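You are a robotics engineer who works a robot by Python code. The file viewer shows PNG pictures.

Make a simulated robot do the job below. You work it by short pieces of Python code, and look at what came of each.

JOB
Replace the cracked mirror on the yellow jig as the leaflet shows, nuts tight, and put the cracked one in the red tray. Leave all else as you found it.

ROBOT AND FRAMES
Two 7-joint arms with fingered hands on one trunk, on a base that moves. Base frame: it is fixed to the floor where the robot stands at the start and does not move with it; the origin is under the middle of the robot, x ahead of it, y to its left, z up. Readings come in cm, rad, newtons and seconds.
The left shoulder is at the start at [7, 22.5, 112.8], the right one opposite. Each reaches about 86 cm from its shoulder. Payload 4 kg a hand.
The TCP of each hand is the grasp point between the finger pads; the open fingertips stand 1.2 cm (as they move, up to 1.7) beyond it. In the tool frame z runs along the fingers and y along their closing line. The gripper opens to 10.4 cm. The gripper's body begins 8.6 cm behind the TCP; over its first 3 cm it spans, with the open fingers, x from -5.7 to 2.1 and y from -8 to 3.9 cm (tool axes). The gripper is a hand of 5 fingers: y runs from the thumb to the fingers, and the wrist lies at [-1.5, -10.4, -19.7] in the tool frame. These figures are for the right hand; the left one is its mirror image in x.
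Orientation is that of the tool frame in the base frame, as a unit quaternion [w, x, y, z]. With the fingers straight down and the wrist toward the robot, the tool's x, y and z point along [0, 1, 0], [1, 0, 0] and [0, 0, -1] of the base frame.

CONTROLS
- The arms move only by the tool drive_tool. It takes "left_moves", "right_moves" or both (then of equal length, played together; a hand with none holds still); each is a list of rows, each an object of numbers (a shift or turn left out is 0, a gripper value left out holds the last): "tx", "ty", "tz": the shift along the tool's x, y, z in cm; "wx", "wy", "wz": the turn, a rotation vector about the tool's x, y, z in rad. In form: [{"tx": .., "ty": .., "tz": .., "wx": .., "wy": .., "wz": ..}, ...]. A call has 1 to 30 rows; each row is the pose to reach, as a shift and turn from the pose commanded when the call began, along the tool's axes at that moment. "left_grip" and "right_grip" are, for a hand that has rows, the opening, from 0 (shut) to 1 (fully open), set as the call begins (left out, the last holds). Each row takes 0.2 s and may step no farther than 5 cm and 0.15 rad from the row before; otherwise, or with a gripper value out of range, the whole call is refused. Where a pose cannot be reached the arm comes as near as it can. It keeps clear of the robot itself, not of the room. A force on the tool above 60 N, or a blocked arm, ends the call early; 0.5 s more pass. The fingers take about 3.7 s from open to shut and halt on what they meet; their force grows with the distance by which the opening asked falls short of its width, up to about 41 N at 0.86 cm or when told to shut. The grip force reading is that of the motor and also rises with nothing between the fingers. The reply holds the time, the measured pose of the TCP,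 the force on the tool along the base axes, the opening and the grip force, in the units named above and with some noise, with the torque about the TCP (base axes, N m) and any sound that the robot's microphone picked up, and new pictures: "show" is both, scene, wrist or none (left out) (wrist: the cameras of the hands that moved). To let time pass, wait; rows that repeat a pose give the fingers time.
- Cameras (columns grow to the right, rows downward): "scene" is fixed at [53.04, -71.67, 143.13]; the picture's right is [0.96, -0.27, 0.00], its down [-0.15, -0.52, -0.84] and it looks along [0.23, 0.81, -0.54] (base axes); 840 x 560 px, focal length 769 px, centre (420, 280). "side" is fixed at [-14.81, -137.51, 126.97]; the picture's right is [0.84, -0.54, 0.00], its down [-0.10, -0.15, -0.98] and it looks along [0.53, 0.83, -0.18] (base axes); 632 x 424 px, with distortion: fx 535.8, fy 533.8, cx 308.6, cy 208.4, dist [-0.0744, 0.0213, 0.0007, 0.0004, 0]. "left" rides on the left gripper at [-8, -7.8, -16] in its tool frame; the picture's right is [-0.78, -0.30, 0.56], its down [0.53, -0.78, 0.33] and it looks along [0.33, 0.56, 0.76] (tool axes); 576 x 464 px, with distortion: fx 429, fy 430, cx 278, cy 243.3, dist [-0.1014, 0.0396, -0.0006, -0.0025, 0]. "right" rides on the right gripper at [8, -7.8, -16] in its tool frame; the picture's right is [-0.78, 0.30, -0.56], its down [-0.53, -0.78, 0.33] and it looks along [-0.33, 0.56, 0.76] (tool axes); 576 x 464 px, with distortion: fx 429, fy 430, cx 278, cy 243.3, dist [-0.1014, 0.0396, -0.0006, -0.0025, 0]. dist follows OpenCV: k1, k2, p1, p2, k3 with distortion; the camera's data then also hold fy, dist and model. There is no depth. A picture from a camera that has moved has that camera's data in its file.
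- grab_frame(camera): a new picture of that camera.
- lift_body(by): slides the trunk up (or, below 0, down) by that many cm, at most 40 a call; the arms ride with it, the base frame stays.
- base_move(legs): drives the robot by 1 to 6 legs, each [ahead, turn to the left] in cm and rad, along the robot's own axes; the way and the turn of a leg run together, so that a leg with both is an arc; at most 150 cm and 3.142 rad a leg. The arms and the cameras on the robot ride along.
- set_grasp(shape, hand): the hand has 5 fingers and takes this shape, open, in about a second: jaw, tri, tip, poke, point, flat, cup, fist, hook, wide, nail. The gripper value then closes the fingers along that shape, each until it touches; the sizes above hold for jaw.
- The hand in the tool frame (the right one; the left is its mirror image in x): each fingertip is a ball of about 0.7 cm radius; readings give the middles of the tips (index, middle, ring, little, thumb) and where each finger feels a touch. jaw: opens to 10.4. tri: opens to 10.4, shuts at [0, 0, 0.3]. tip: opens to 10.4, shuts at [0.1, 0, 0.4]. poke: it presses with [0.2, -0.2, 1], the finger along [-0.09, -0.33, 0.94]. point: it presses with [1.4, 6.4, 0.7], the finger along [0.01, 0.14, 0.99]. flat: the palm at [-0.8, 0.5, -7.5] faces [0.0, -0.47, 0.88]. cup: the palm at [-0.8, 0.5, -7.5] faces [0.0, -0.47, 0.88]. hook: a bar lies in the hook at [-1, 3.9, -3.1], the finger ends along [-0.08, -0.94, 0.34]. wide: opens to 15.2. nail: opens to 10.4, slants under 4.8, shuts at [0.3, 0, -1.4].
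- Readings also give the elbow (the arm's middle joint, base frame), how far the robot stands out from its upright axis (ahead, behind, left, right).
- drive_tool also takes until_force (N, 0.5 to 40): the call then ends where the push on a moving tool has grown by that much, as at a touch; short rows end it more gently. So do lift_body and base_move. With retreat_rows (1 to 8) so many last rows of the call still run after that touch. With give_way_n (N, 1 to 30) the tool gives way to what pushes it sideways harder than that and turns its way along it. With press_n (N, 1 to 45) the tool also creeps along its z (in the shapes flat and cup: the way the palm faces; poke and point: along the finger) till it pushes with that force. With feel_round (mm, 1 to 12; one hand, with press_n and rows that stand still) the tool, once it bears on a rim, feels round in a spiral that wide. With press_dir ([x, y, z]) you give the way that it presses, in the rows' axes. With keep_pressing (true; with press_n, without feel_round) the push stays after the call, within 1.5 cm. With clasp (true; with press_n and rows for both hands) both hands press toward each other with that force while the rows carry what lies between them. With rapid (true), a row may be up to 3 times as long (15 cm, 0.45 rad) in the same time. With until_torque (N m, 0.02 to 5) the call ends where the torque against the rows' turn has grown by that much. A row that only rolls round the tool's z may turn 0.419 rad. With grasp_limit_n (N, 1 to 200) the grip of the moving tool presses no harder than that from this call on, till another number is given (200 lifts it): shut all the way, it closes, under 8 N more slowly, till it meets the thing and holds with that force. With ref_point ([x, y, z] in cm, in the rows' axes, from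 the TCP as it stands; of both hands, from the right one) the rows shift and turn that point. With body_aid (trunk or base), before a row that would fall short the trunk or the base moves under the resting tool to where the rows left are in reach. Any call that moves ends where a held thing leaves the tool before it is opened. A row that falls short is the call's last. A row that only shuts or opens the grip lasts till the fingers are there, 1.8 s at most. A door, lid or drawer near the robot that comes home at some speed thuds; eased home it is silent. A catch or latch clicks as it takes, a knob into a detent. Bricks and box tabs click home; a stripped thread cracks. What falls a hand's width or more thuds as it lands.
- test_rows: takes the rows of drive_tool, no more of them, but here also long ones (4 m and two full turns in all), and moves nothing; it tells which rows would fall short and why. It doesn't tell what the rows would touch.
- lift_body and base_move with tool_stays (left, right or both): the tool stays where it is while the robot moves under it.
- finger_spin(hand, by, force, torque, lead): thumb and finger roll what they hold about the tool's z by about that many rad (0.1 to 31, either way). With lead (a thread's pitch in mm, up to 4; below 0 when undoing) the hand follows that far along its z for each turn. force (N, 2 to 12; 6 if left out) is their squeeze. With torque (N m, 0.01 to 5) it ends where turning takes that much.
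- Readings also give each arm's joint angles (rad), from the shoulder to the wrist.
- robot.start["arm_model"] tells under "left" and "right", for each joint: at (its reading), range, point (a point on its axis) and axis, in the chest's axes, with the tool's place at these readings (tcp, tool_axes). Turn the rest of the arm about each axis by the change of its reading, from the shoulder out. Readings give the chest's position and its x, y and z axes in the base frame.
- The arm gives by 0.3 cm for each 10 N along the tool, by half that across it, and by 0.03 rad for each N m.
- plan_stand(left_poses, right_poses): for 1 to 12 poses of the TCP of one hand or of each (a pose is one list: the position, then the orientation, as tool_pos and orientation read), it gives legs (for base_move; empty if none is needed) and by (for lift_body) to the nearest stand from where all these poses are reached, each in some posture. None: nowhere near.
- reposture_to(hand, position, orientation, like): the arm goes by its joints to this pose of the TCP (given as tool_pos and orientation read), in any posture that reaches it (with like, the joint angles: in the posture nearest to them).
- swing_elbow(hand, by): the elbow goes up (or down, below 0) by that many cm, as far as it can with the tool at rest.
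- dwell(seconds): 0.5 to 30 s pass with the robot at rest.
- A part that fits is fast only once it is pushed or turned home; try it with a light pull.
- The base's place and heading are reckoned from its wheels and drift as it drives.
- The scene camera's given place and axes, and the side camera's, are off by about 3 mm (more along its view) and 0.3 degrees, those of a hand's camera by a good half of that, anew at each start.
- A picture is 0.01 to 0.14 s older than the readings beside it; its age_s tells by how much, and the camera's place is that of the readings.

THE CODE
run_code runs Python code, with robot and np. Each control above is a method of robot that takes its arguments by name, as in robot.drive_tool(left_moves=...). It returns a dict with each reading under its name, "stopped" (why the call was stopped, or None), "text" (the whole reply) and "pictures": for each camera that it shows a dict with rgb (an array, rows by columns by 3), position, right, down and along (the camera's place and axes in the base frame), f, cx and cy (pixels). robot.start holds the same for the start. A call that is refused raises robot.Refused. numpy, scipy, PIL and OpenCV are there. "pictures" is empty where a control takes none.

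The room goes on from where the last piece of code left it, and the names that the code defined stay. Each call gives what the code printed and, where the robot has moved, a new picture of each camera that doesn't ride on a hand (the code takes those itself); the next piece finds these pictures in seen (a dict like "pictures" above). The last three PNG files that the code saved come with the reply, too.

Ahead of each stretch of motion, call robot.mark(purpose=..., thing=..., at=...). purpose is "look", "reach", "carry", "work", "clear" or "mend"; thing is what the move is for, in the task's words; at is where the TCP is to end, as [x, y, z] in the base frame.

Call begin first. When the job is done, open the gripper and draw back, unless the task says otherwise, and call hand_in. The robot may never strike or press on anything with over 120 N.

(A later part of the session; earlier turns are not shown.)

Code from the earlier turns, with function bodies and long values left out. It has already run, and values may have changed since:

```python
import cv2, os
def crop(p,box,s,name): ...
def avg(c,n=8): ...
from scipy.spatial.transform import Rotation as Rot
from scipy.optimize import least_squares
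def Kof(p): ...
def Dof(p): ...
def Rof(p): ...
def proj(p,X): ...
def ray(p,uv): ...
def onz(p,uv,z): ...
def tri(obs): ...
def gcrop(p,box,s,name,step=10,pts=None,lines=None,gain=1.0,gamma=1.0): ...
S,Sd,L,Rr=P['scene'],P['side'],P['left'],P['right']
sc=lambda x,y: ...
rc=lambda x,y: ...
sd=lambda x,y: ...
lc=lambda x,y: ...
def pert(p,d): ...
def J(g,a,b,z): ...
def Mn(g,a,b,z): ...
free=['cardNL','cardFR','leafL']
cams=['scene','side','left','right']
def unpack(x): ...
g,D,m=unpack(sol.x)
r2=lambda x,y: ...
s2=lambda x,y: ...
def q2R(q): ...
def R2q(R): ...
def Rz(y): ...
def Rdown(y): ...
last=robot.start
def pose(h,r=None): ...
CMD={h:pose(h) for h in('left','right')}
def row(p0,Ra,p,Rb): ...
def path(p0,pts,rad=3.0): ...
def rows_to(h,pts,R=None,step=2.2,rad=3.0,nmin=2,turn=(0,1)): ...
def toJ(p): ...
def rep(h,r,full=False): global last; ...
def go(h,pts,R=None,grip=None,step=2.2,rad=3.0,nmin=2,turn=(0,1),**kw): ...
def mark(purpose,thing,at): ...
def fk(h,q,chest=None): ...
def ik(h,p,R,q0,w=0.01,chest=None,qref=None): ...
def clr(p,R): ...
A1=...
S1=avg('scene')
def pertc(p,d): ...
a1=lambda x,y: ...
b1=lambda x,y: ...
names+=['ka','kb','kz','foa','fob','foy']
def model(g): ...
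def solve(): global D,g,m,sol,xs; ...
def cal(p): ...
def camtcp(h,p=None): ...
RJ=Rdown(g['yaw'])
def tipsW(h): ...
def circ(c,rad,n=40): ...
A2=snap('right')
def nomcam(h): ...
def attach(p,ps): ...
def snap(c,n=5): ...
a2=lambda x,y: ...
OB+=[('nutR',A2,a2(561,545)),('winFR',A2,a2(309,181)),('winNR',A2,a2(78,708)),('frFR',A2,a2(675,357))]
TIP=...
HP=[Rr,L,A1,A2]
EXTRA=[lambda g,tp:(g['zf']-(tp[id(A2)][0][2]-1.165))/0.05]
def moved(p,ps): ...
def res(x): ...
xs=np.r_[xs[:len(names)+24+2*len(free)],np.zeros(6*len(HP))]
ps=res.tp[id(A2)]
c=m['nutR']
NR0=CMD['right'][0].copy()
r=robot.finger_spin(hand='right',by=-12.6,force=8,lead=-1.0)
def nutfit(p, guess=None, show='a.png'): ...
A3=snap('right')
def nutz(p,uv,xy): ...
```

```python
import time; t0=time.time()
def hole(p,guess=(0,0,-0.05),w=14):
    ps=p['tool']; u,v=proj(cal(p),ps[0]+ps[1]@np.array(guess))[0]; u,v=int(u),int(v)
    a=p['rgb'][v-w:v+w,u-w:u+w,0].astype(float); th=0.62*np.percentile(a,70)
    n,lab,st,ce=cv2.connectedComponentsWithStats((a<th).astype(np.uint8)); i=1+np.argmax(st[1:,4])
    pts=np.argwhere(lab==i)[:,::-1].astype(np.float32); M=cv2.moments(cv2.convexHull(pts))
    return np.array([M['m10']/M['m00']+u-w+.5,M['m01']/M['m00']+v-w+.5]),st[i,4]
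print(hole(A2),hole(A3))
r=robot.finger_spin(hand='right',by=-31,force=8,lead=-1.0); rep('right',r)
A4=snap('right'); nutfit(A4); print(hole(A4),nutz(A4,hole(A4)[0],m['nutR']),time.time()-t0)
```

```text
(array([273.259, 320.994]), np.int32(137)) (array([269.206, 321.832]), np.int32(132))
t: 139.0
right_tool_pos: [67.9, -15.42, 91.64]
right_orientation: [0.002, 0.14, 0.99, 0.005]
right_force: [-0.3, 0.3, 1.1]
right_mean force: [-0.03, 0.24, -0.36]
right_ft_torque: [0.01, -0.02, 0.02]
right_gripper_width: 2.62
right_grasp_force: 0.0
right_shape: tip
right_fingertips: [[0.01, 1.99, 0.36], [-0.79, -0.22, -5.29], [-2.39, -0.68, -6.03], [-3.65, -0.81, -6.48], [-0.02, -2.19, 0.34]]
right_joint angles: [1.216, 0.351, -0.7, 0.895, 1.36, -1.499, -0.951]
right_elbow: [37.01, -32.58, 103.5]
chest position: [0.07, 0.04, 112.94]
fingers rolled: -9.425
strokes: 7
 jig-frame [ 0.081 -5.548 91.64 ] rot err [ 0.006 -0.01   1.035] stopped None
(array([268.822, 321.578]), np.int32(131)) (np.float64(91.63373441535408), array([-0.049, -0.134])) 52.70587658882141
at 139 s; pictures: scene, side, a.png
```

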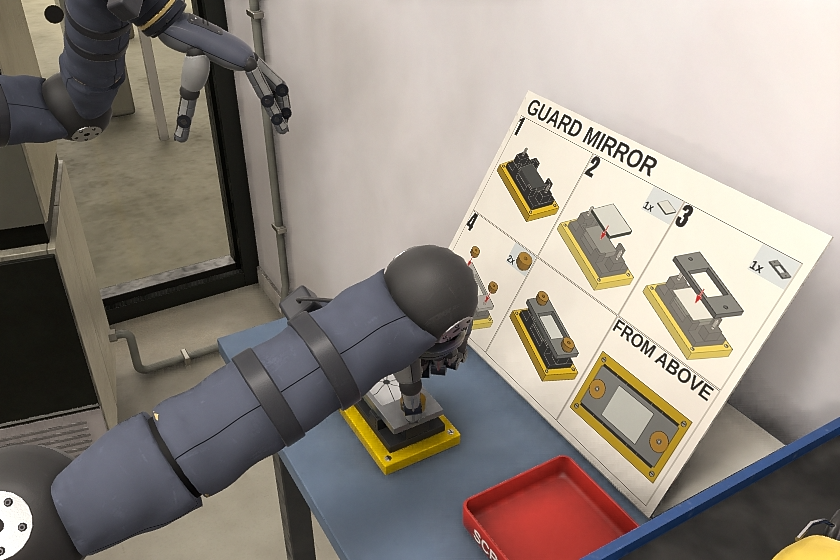

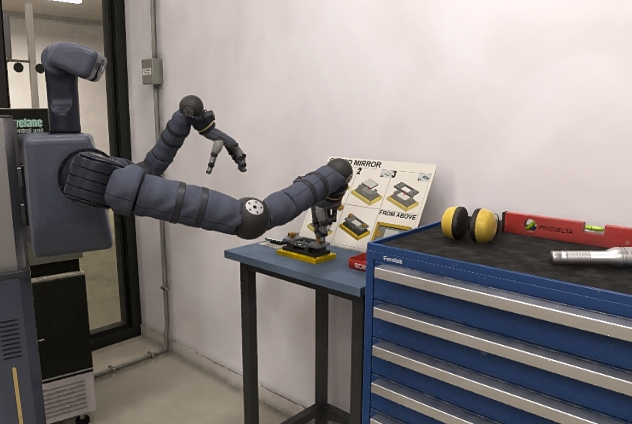

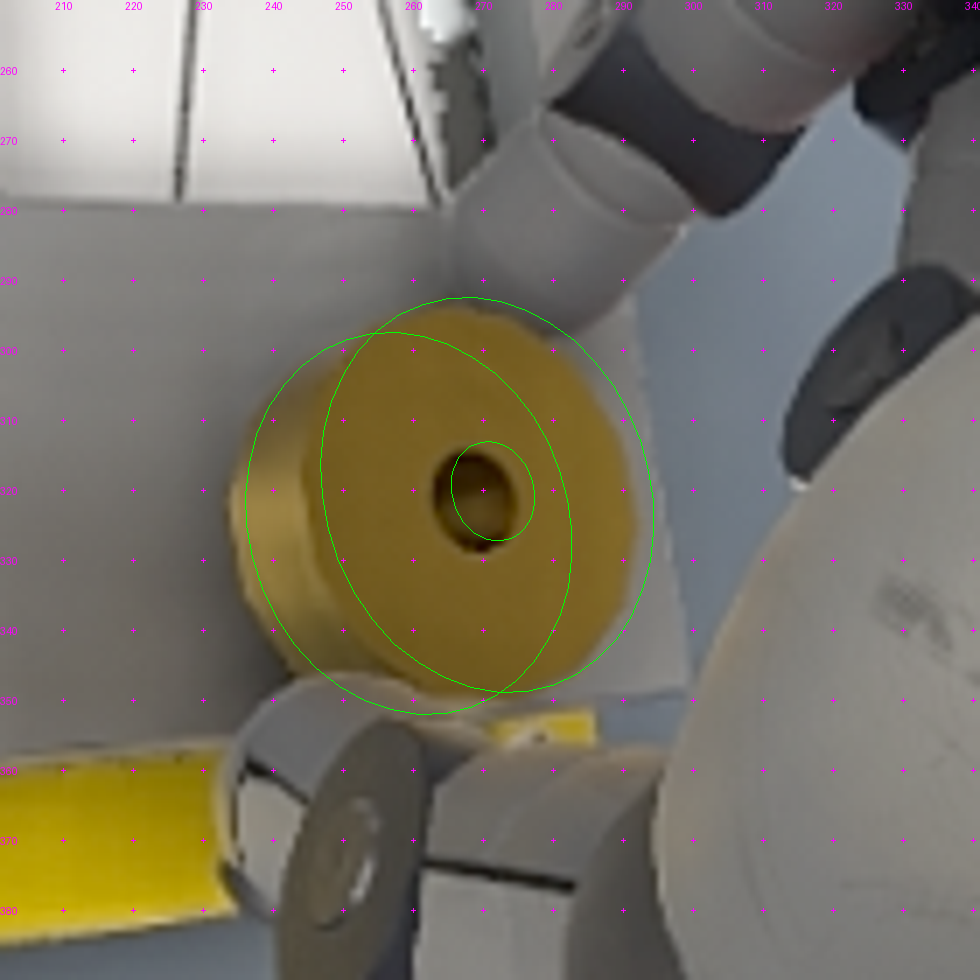

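```python
r=robot.finger_spin(hand='right',by=-31,force=8,lead=-1.0); rep('right',r)
A5=snap('right'); nutfit(A5); print(hole(A5),nutz(A5,hole(A5)[0],m['nutR']))
```

```text
t: 191.7
right_tool_pos: [67.78, -15.56, 92.35]
right_orientation: [0.007, 0.141, 0.99, 0.004]
right_force: [-0.4, 1.0, -0.7]
right_ft_torque: [0.07, -0.01, -0.02]
right_gripper_width: 2.11
right_grasp_force: 8.3
right_shape: tip
right_fingertips: [[0.08, 1.69, 0.33], [-0.8, -0.27, -5.94], [-2.46, -0.34, -6.5], [-3.69, -0.46, -7.16], [-0.13, -1.65, 0.3]]
right_touch: [[0.02, 1.26, 0.37], -, -, -, [0.08, -1.25, 0.28]]
right_joint angles: [1.199, 0.333, -0.621, 0.916, 1.292, -1.536, -0.951]
right_elbow: [36.74, -32.12, 102.98]
chest position: [0.08, 0.04, 112.94]
fingers rolled: -8.378
strokes: 6
stopped: it has come off its thread and is still held
 jig-frame [-0.07  -5.654 92.35 ] rot err [-0.002 -0.017  1.033] stopped it has come off its thread and is still held
(array([268.438, 319.832]), np.int32(129)) (np.float64(92.12044374669958), array([0.046, 0.128]))
at 192 s; pictures: scene, side, a.png
```

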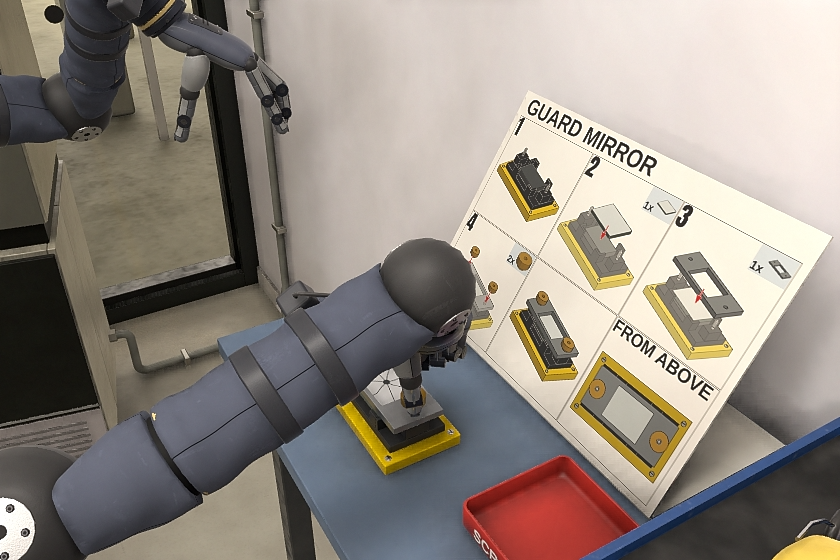

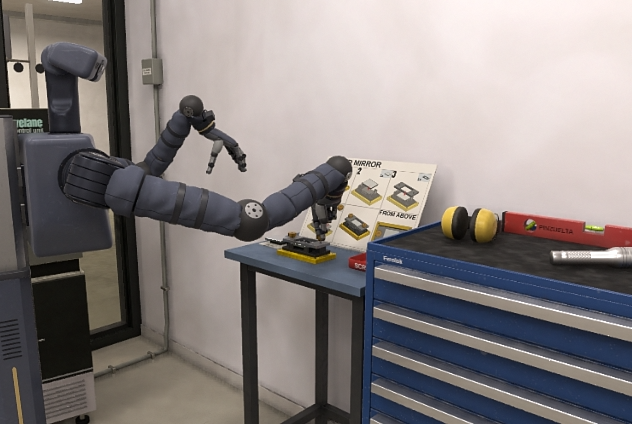

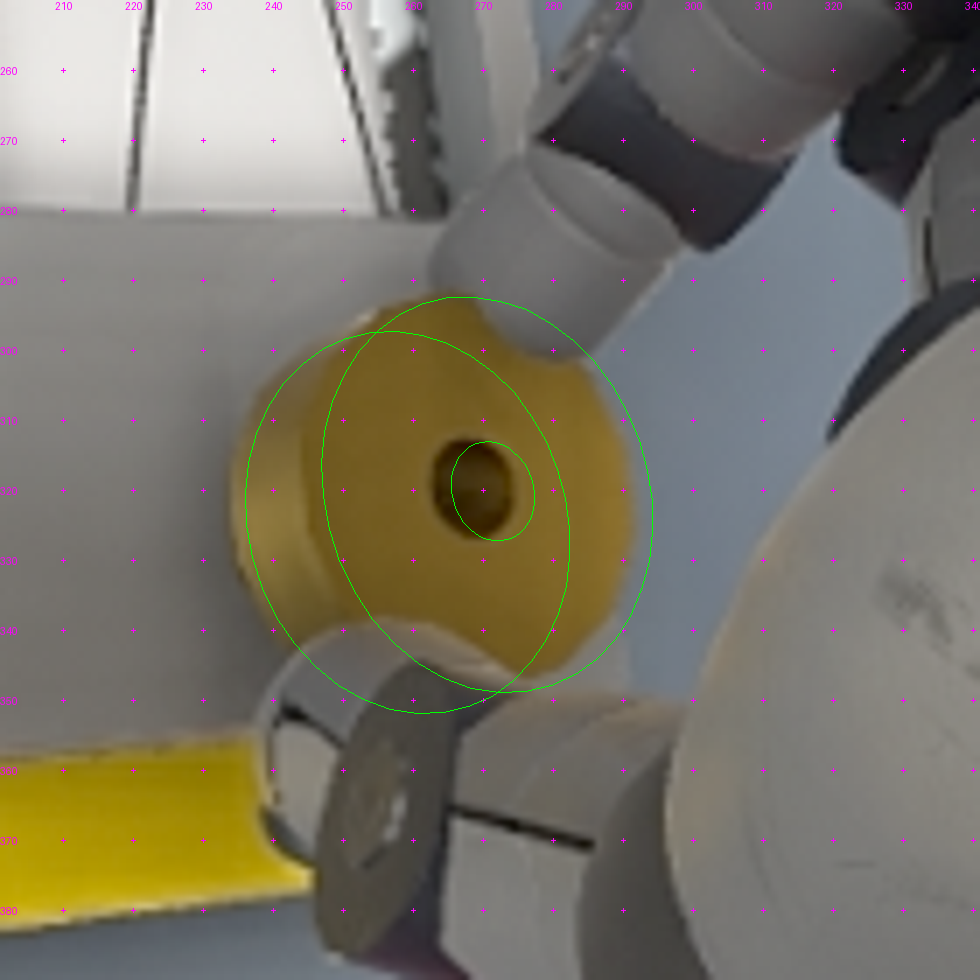

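```python
CMD['right']=pose('right'); p0=CMD['right'][0]
PR=J(g,-6.5,-12,86.85)
mark('carry','right nut',PR)
r=go('right',[p0+[0,0,3.2],PR+[0,0,8],PR+[0,0,0.7]],RJ,step=1.6,rad=3.5,turn=(0.1,0.85))
A6=snap('right'); nutfit(A6); print(hole(A6))
if not r['stopped']:
    r=go('right',[PR-[0,0,0.4]],step=0.18,until_force=1.8)
    A7=snap('right'); nutfit(A7); print(hole(A7))
gcrop(cal(snap('scene')),(320,370,480,530),7,'b.png',pts=[m['nutR'],np.r_[m['nutR'][:2],g['zf']]],gamma=0.8)
```

```text
t: 195.6
right_tool_pos: [63.37, -23.33, 87.62]
right_orientation: [0.001, 0.609, 0.793, 0.001]
right_force: [-0.2, -0.2, -1.0]
right_ft_torque: [0.01, 0.01, 0.0]
right_gripper_width: 2.6
right_grasp_force: 40.8
right_shape: tip
right_fingertips: [[0.06, 2.42, 0.29], [-0.8, -0.27, -5.94], [-2.46, -0.34, -6.5], [-3.76, -0.46, -6.95], [-0.15, -0.66, -0.01]]
right_touch: [[0.0, 2.09, 0.36], -, -, -, [-0.22, -0.27, 0.02]]
right_joint angles: [0.81, 0.616, -0.562, 1.618, 0.757, -1.386, 0.253]
right_elbow: [28.04, -40.38, 94.95]
right joints allow a turn about the tool's z of: [2.618, -1.92]
chest position: [0.07, 0.03, 112.94]
 jig-frame [ -6.296 -12.061  87.62 ] rot err [ 0.    -0.003  0.006] stopped None
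(array([267.065, 325.201]), np.int32(359))
t: 197.3
right_tool_pos: [63.13, -23.17, 86.37]
right_orientation: [0.001, 0.609, 0.793, 0.001]
right_force: [-0.1, 0.3, -0.7]
right_ft_torque: [0.03, -0.01, -0.01]
right_gripper_width: 2.6
right_grasp_force: 40.8
right_shape: tip
right_fingertips: [[0.06, 2.42, 0.29], [-0.8, -0.27, -5.94], [-2.46, -0.34, -6.5], [-3.76, -0.46, -6.95], [-0.12, -0.84, 0.0]]
right_touch: [[0.06, 2.03, 0.2], -, -, -, [-0.12, -0.37, 0.11]]
right_joint angles: [0.789, 0.616, -0.565, 1.618, 0.749, -1.363, 0.253]
right_elbow: [27.97, -40.69, 94.58]
right joints allow a turn about the tool's z of: [1.396, -1.92]
chest position: [0.08, 0.04, 112.94]
 jig-frame [ -6.488 -11.846  86.37 ] rot err [ 0.    -0.003  0.006] stopped None
(array([267.911, 328.26 ]), np.int32(270))
at 197 s; pictures: scene, side, a.png, b.png
```

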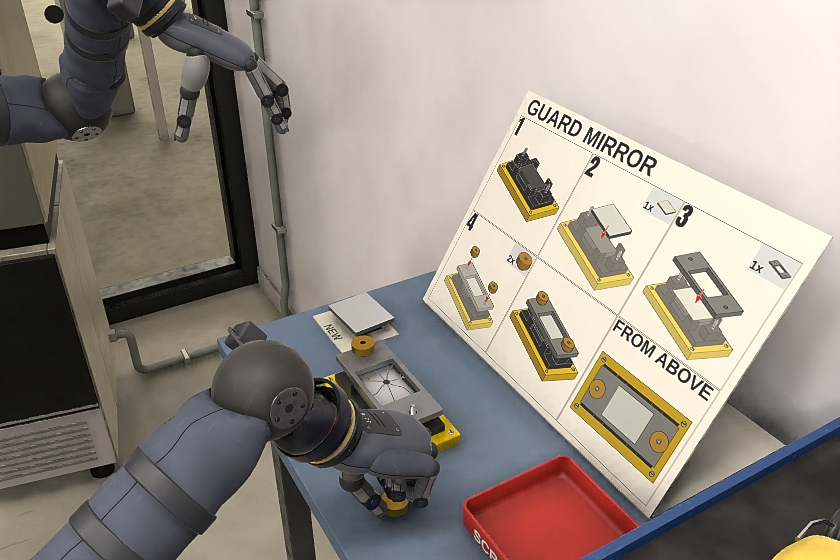

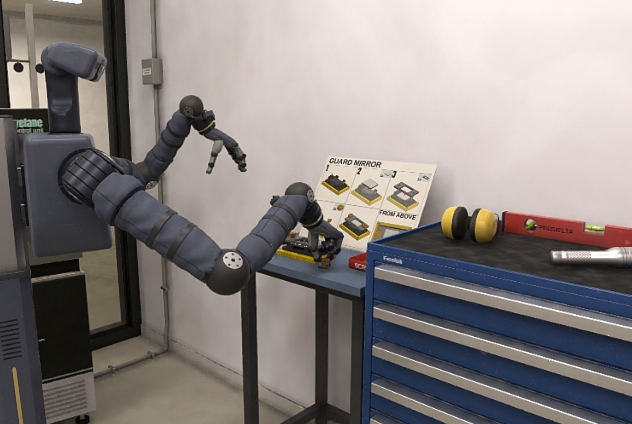

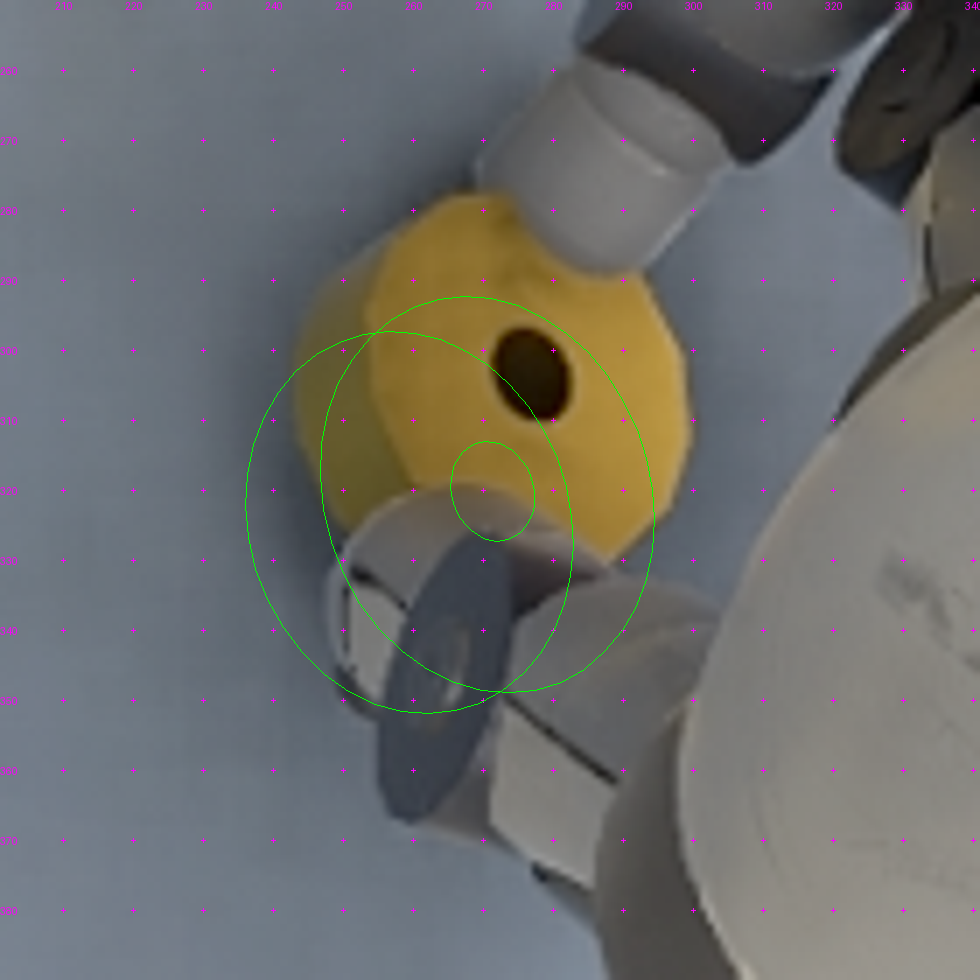

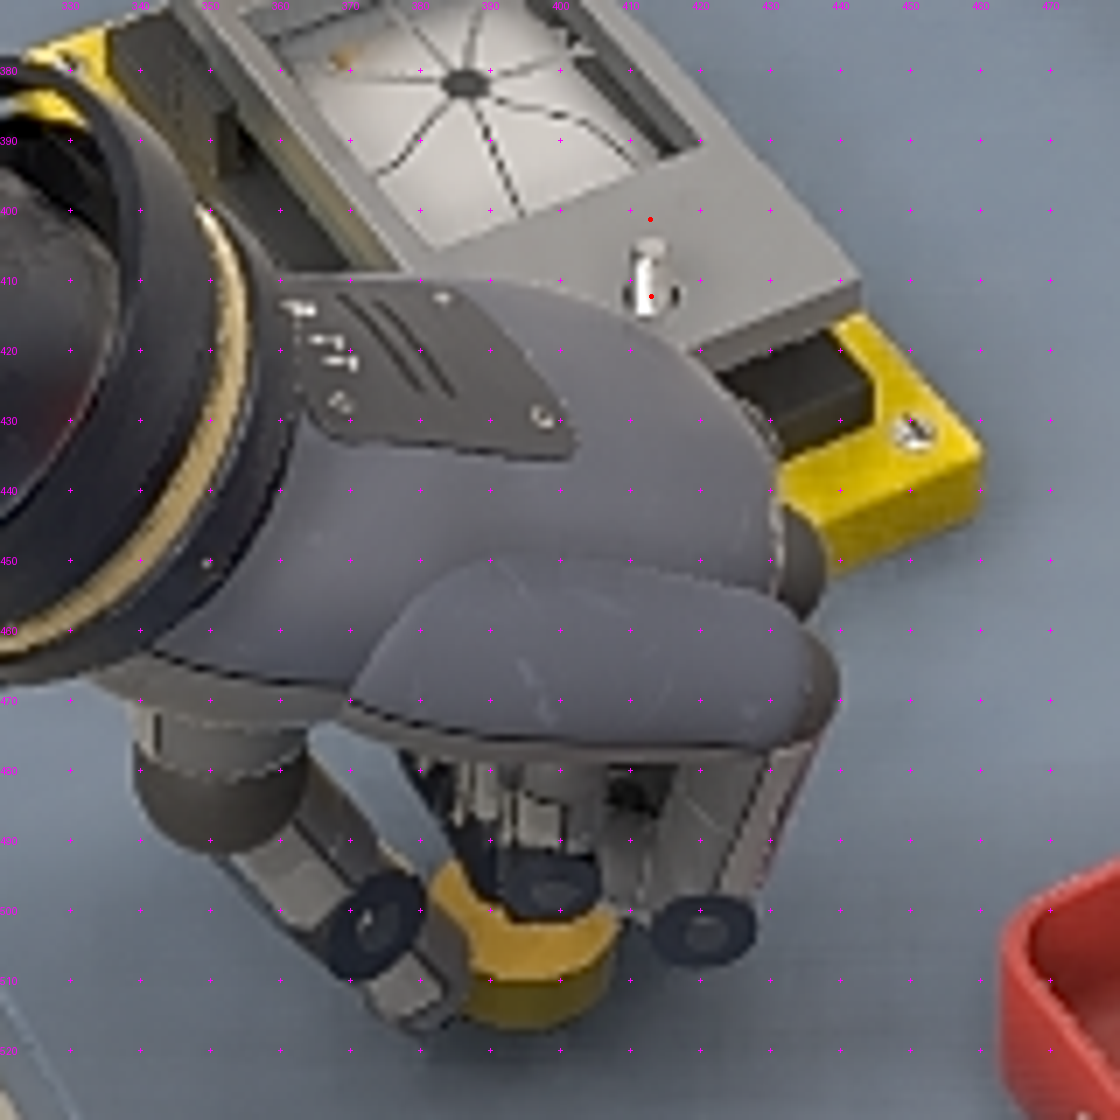

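```python
S7=snap('scene'); D7=snap('side')
uv=(201+532/7,250+374/7)
Xn,e=tri([(cal(A7),uv),(cal(S7),(320+523/7,370+908/7))]); print(Xn,e,A7['tool'][1].T@(Xn-A7['tool'][0]))
gcrop(cal(D7),(300,240,350,280),20,'a.png',step=5,lines=[circ(Xn,1.275),circ(Xn-[0,0,1.5],.6)],gamma=0.8)
gcrop(cal(A7),(0,0,576,464),2,'b.png',step=20,pts=[v for k,v in m.items() if k[0] in 'nsyfwmc'])
```

```text
[ 64.028 -22.977  86.349] [[-0.2, 0.3], [0.6, -0.5]] [-0.046  0.917  0.023]
at 197 s; pictures: a.png, b.png
```

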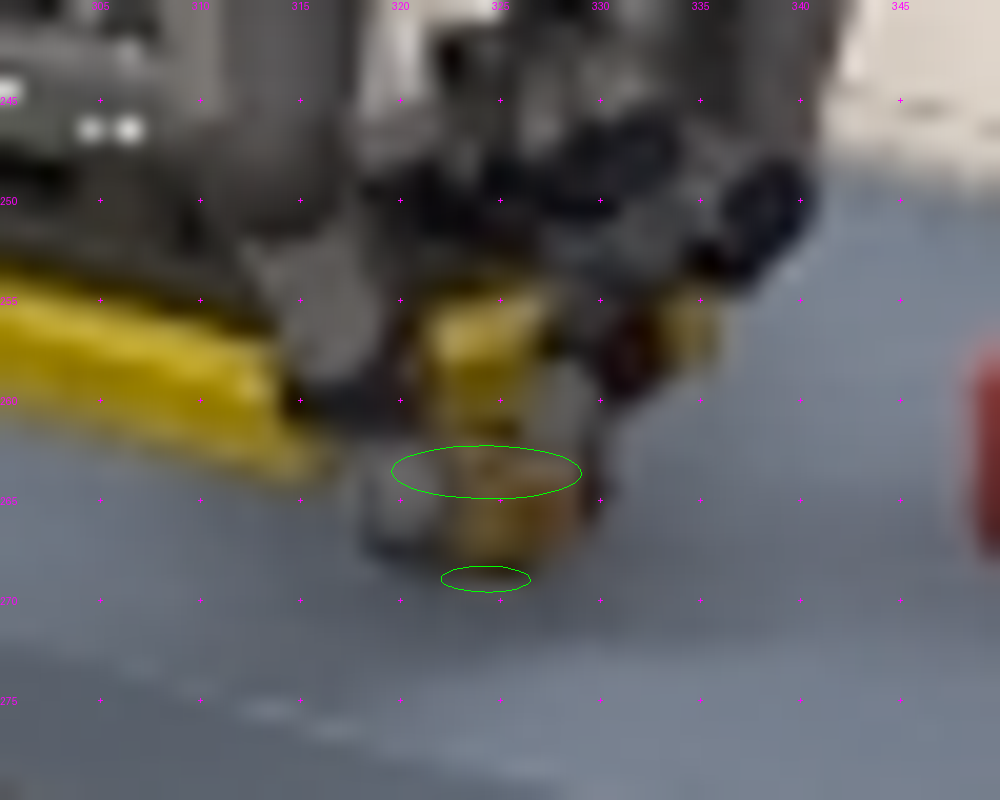

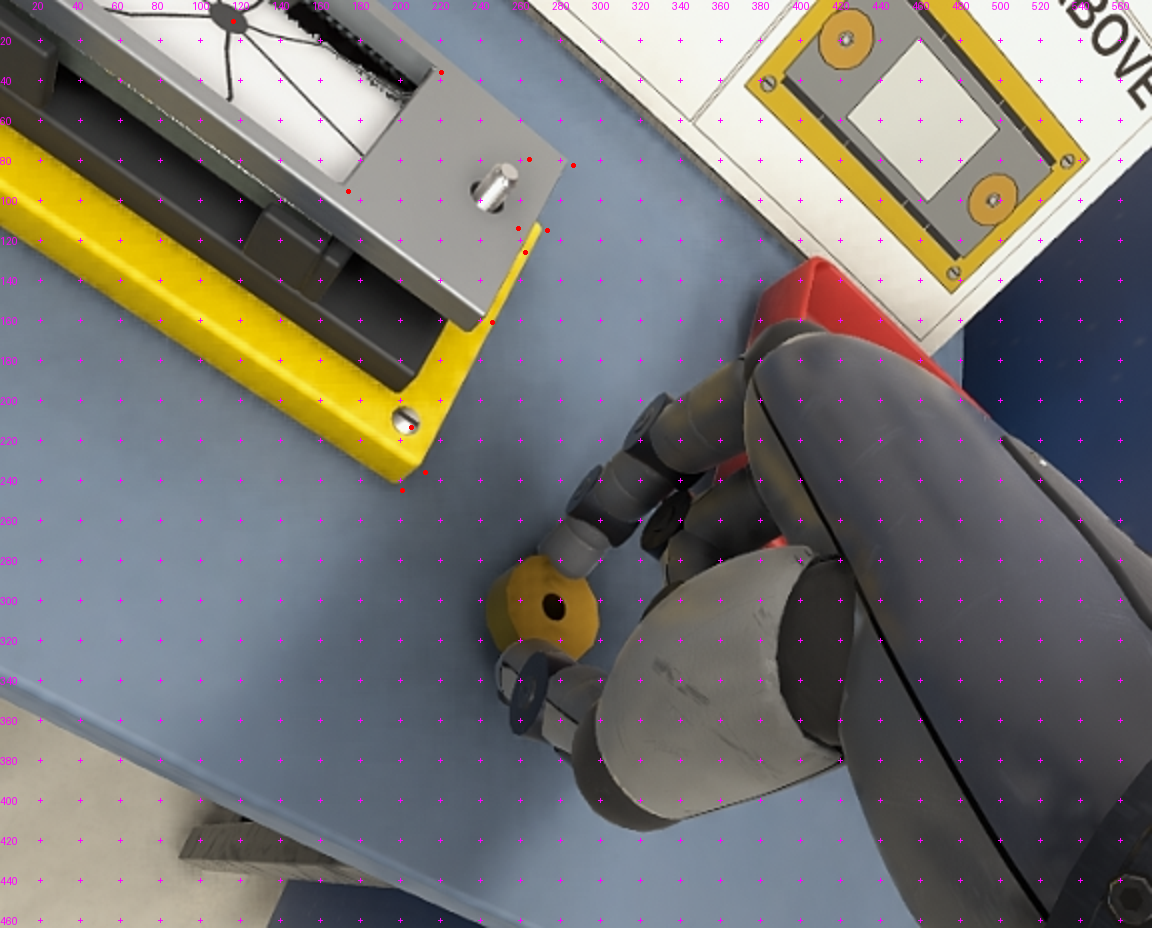

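```python
r=go('right',[CMD['right'][0]-[0,0,0.4]],step=0.1,until_force=1.8)
A8=snap('right'); nutfit(A8,(-0.05,0.9,0)); print(hole(A8,(-0.05,0.9,0),11))
```

```text
t: 198.6
right_tool_pos: [63.13, -23.29, 86.38]
right_orientation: [0.002, 0.609, 0.793, 0.002]
right_force: [0.8, -1.2, 0.8]
right_ft_torque: [0.03, 0.0, 0.02]
right_gripper_width: 2.6
right_grasp_force: 41.3
right_shape: tip
right_fingertips: [[0.06, 2.42, 0.29], [-0.8, -0.27, -5.94], [-2.46, -0.34, -6.5], [-3.76, -0.46, -6.95], [-0.12, -0.84, 0.0]]
right_touch: [[0.06, 1.93, 0.19], -, -, -, [-0.16, -0.41, 0.04]]
right_joint angles: [0.789, 0.614, -0.565, 1.614, 0.747, -1.361, 0.253]
right_elbow: [27.68, -40.42, 94.54]
right joints allow a turn about the tool's z of: [2.618, -1.92]
chest position: [0.05, 0.04, 112.94]
stopped in row 4 (right hand): the force on the tool changed by as much as was asked; the commanded pose now lies on the row's line, as far along as the tool got
 jig-frame [ -6.519 -11.962  86.38 ] rot err [ 0.001 -0.006  0.006] stopped stopped in row 4 (right hand): the force on the tool changed by as much as was asked; the commanded pose now lies on the row's line, as far along as the tool got
(array([277.072, 303.675]), np.int32(125))
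at 199 s; pictures: scene, side, a.png
```

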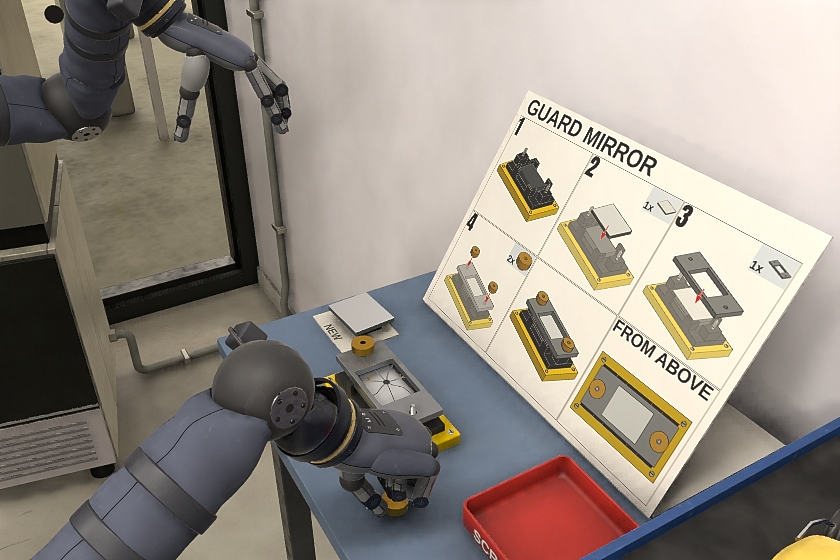

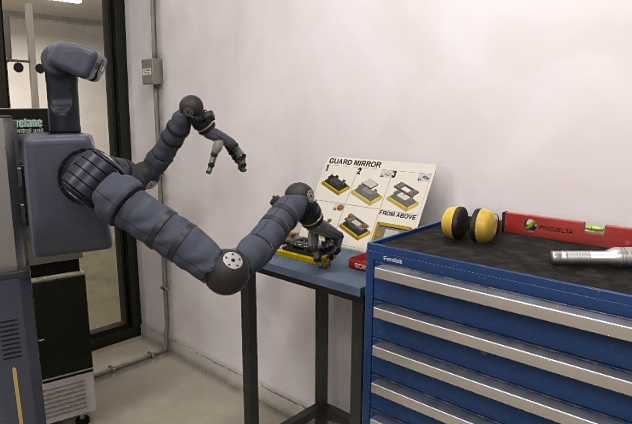

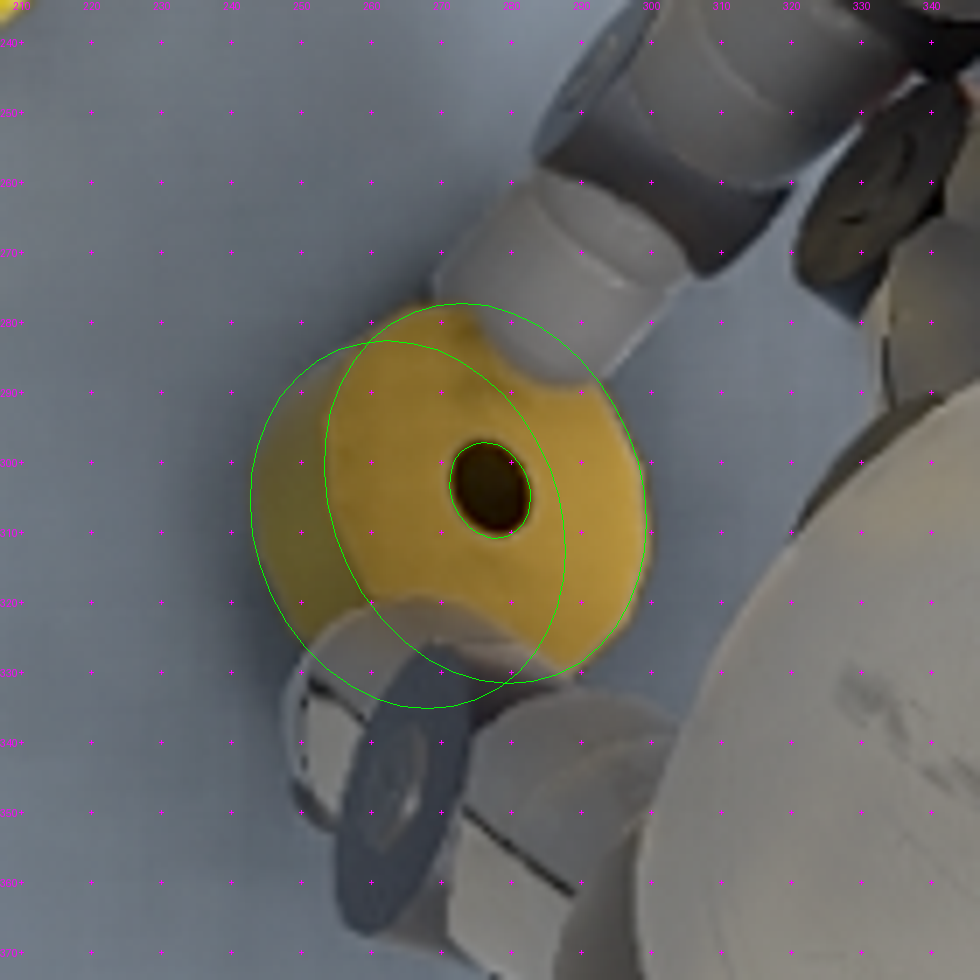

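```python
def grip(h,v,n=1,**kw):
    r=robot.drive_tool(**{h+'_moves':[{}]*n,h+'_grip':float(v)},**kw); rep(h,r); return r
mark('clear','right nut',CMD['right'][0]+[0,0,8])
r=grip('right',0.4,grasp_limit_n=8)
A9=snap('right'); nutfit(A9,(-0.05,0.3,0)); S9=snap('scene')
gcrop(cal(S9),(350,470,440,540),10,'b.png',gamma=0.8)
```

```text
t: 200.1
right_tool_pos: [63.14, -23.29, 86.33]
right_orientation: [0.001, 0.609, 0.793, 0.001]
right_force: [-0.7, 1.1, 0.0]
right_mean force: [0.05, -0.01, 0.2]
right_ft_torque: [-0.03, -0.01, -0.01]
right_gripper_width: 4.25
right_grasp_force: 0.0
right_shape: tip
right_fingertips: [[0.03, 2.85, 0.36], [-0.88, -0.39, -4.84], [-2.49, -0.74, -5.55], [-3.62, -0.79, -6.13], [-0.03, -2.9, 0.31]]
right_joint angles: [0.789, 0.614, -0.567, 1.614, 0.747, -1.36, 0.253]
right_elbow: [27.68, -40.42, 94.54]
right joints allow a turn about the tool's z of: [2.618, -1.92]
chest position: [0.07, 0.04, 112.94]
 jig-frame [ -6.509 -11.964  86.33 ] rot err [ 0.    -0.003  0.006] stopped None
at 200 s; pictures: scene, side, a.png, b.png
```

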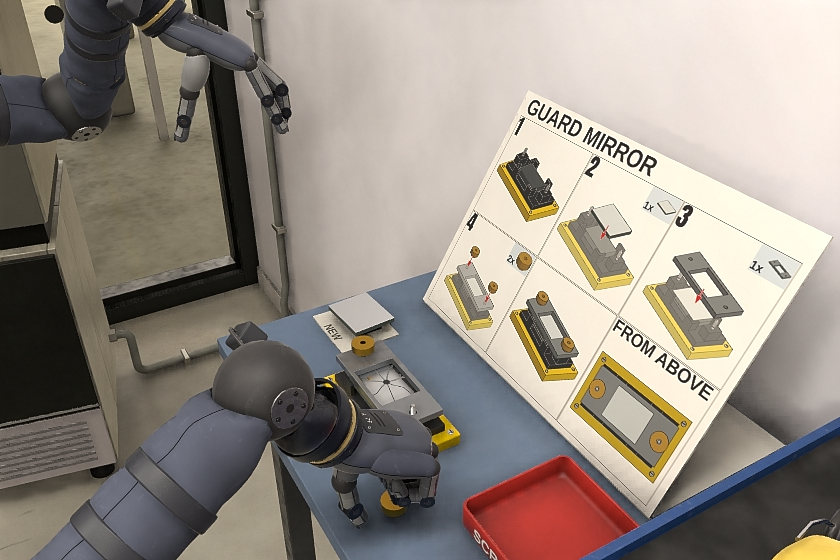

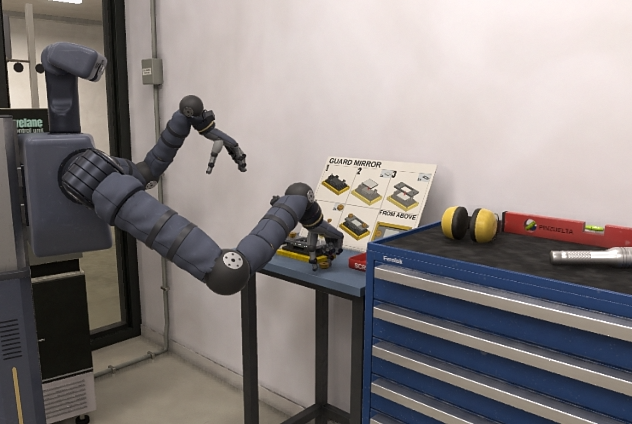

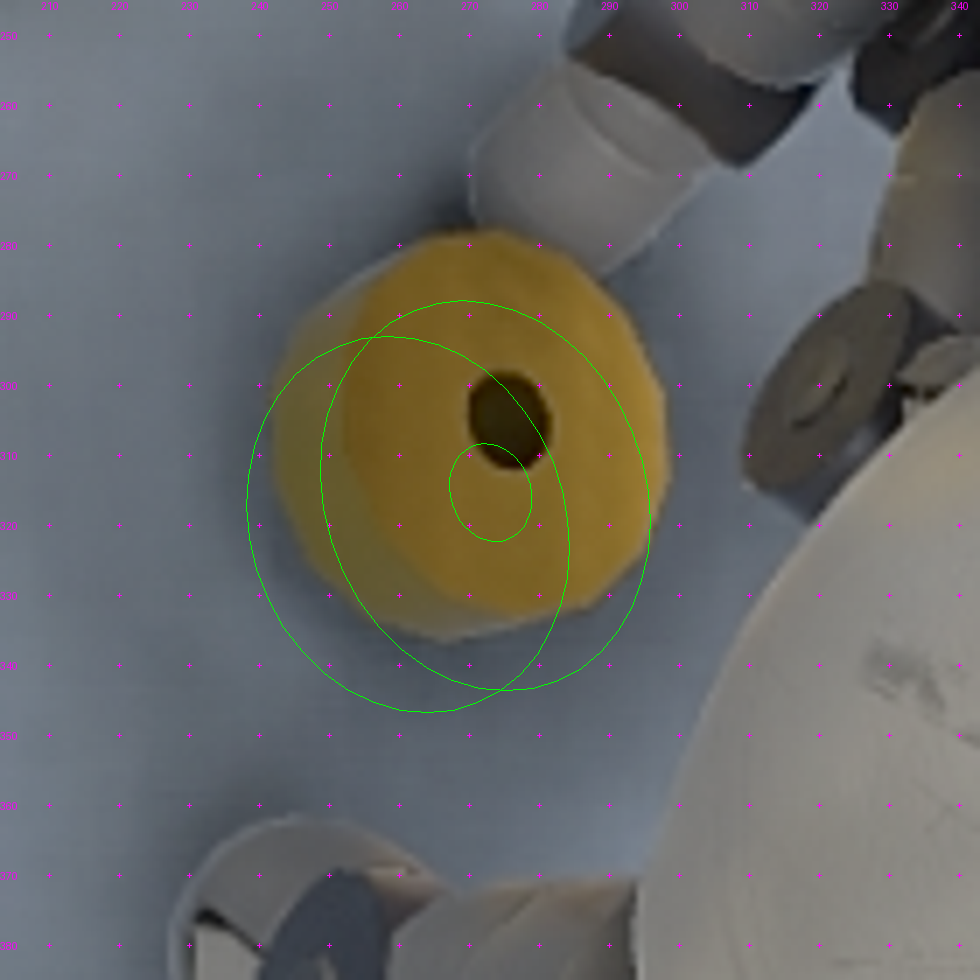

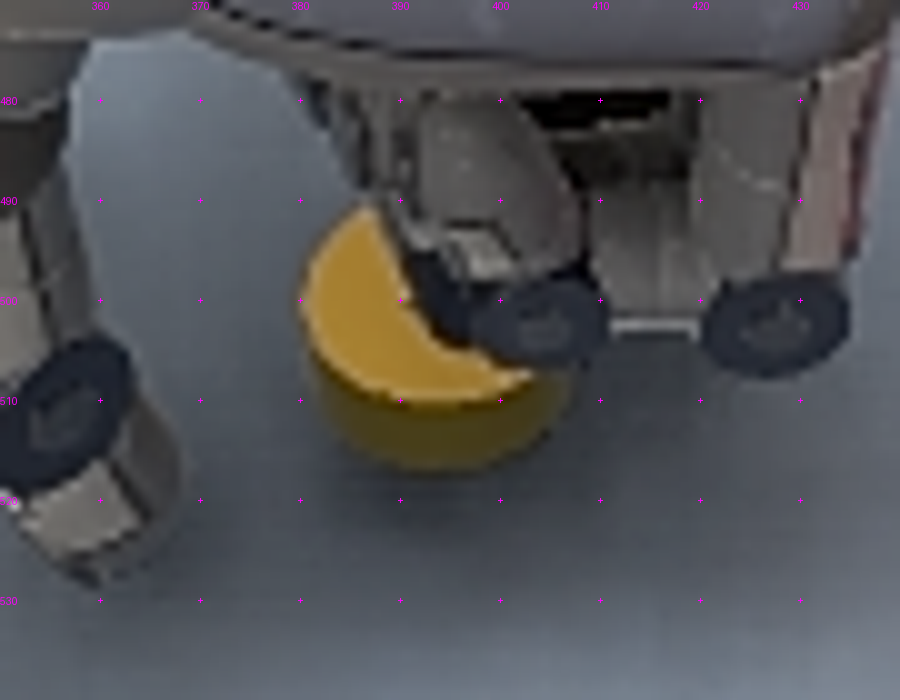

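```python
p0=CMD['right'][0]; NLp=np.r_[m['nutL'][:2],91.05]
mark('reach','left nut',NLp)
r=go('right',[p0+RJ@[0,0.5,-2],p0+RJ@[0,0.8,-9.5],NLp+[0,0,5],NLp+[0,0,2.2]],RJ,step=2.0,rad=4)
B1=snap('right'); SB1=snap('scene')
gcrop(cal(B1),(0,0,576,464),2,'a.png',step=20,pts=[v for k,v in m.items() if k[0] in 'nsyfwmc'])
gs=B1['tool'][1].T@(m['nutL']-B1['tool'][0]); nutfit(B1,gs,'b.png'); uv=hole(B1,gs,11)[0]; print(uv,onz(cal(B1),uv,g['zn'])-m['nutL'])
gcrop(cal(SB1),(350,380,470,530),7,'c.png',gamma=0.8)
```

```text
t: 203.5
right_tool_pos: [65.09, -4.67, 93.25]
right_orientation: [0.0, 0.613, 0.79, 0.0]
right_force: [0.5, -0.4, 0.0]
right_ft_torque: [0.02, 0.02, 0.01]
right_gripper_width: 4.23
right_grasp_force: 0.0
right_shape: tip
right_fingertips: [[0.03, 2.85, 0.36], [-0.92, -0.44, -4.73], [-2.49, -0.74, -5.55], [-3.62, -0.79, -6.13], [-0.03, -2.9, 0.31]]
right_joint angles: [1.058, 0.215, -0.756, 1.471, 0.555, -1.552, 0.504]
right_elbow: [36.19, -28.12, 98.05]
right joints allow a turn about the tool's z of: [1.047, -1.571]
chest position: [0.07, 0.05, 112.94]
 jig-frame [ 0.072  5.563 93.25 ] rot err [ 0.     0.    -0.004] stopped None
[246.935 325.974] [0.13  0.118 0.   ]
at 204 s; pictures: scene, side, a.png, b.png, c.png
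```

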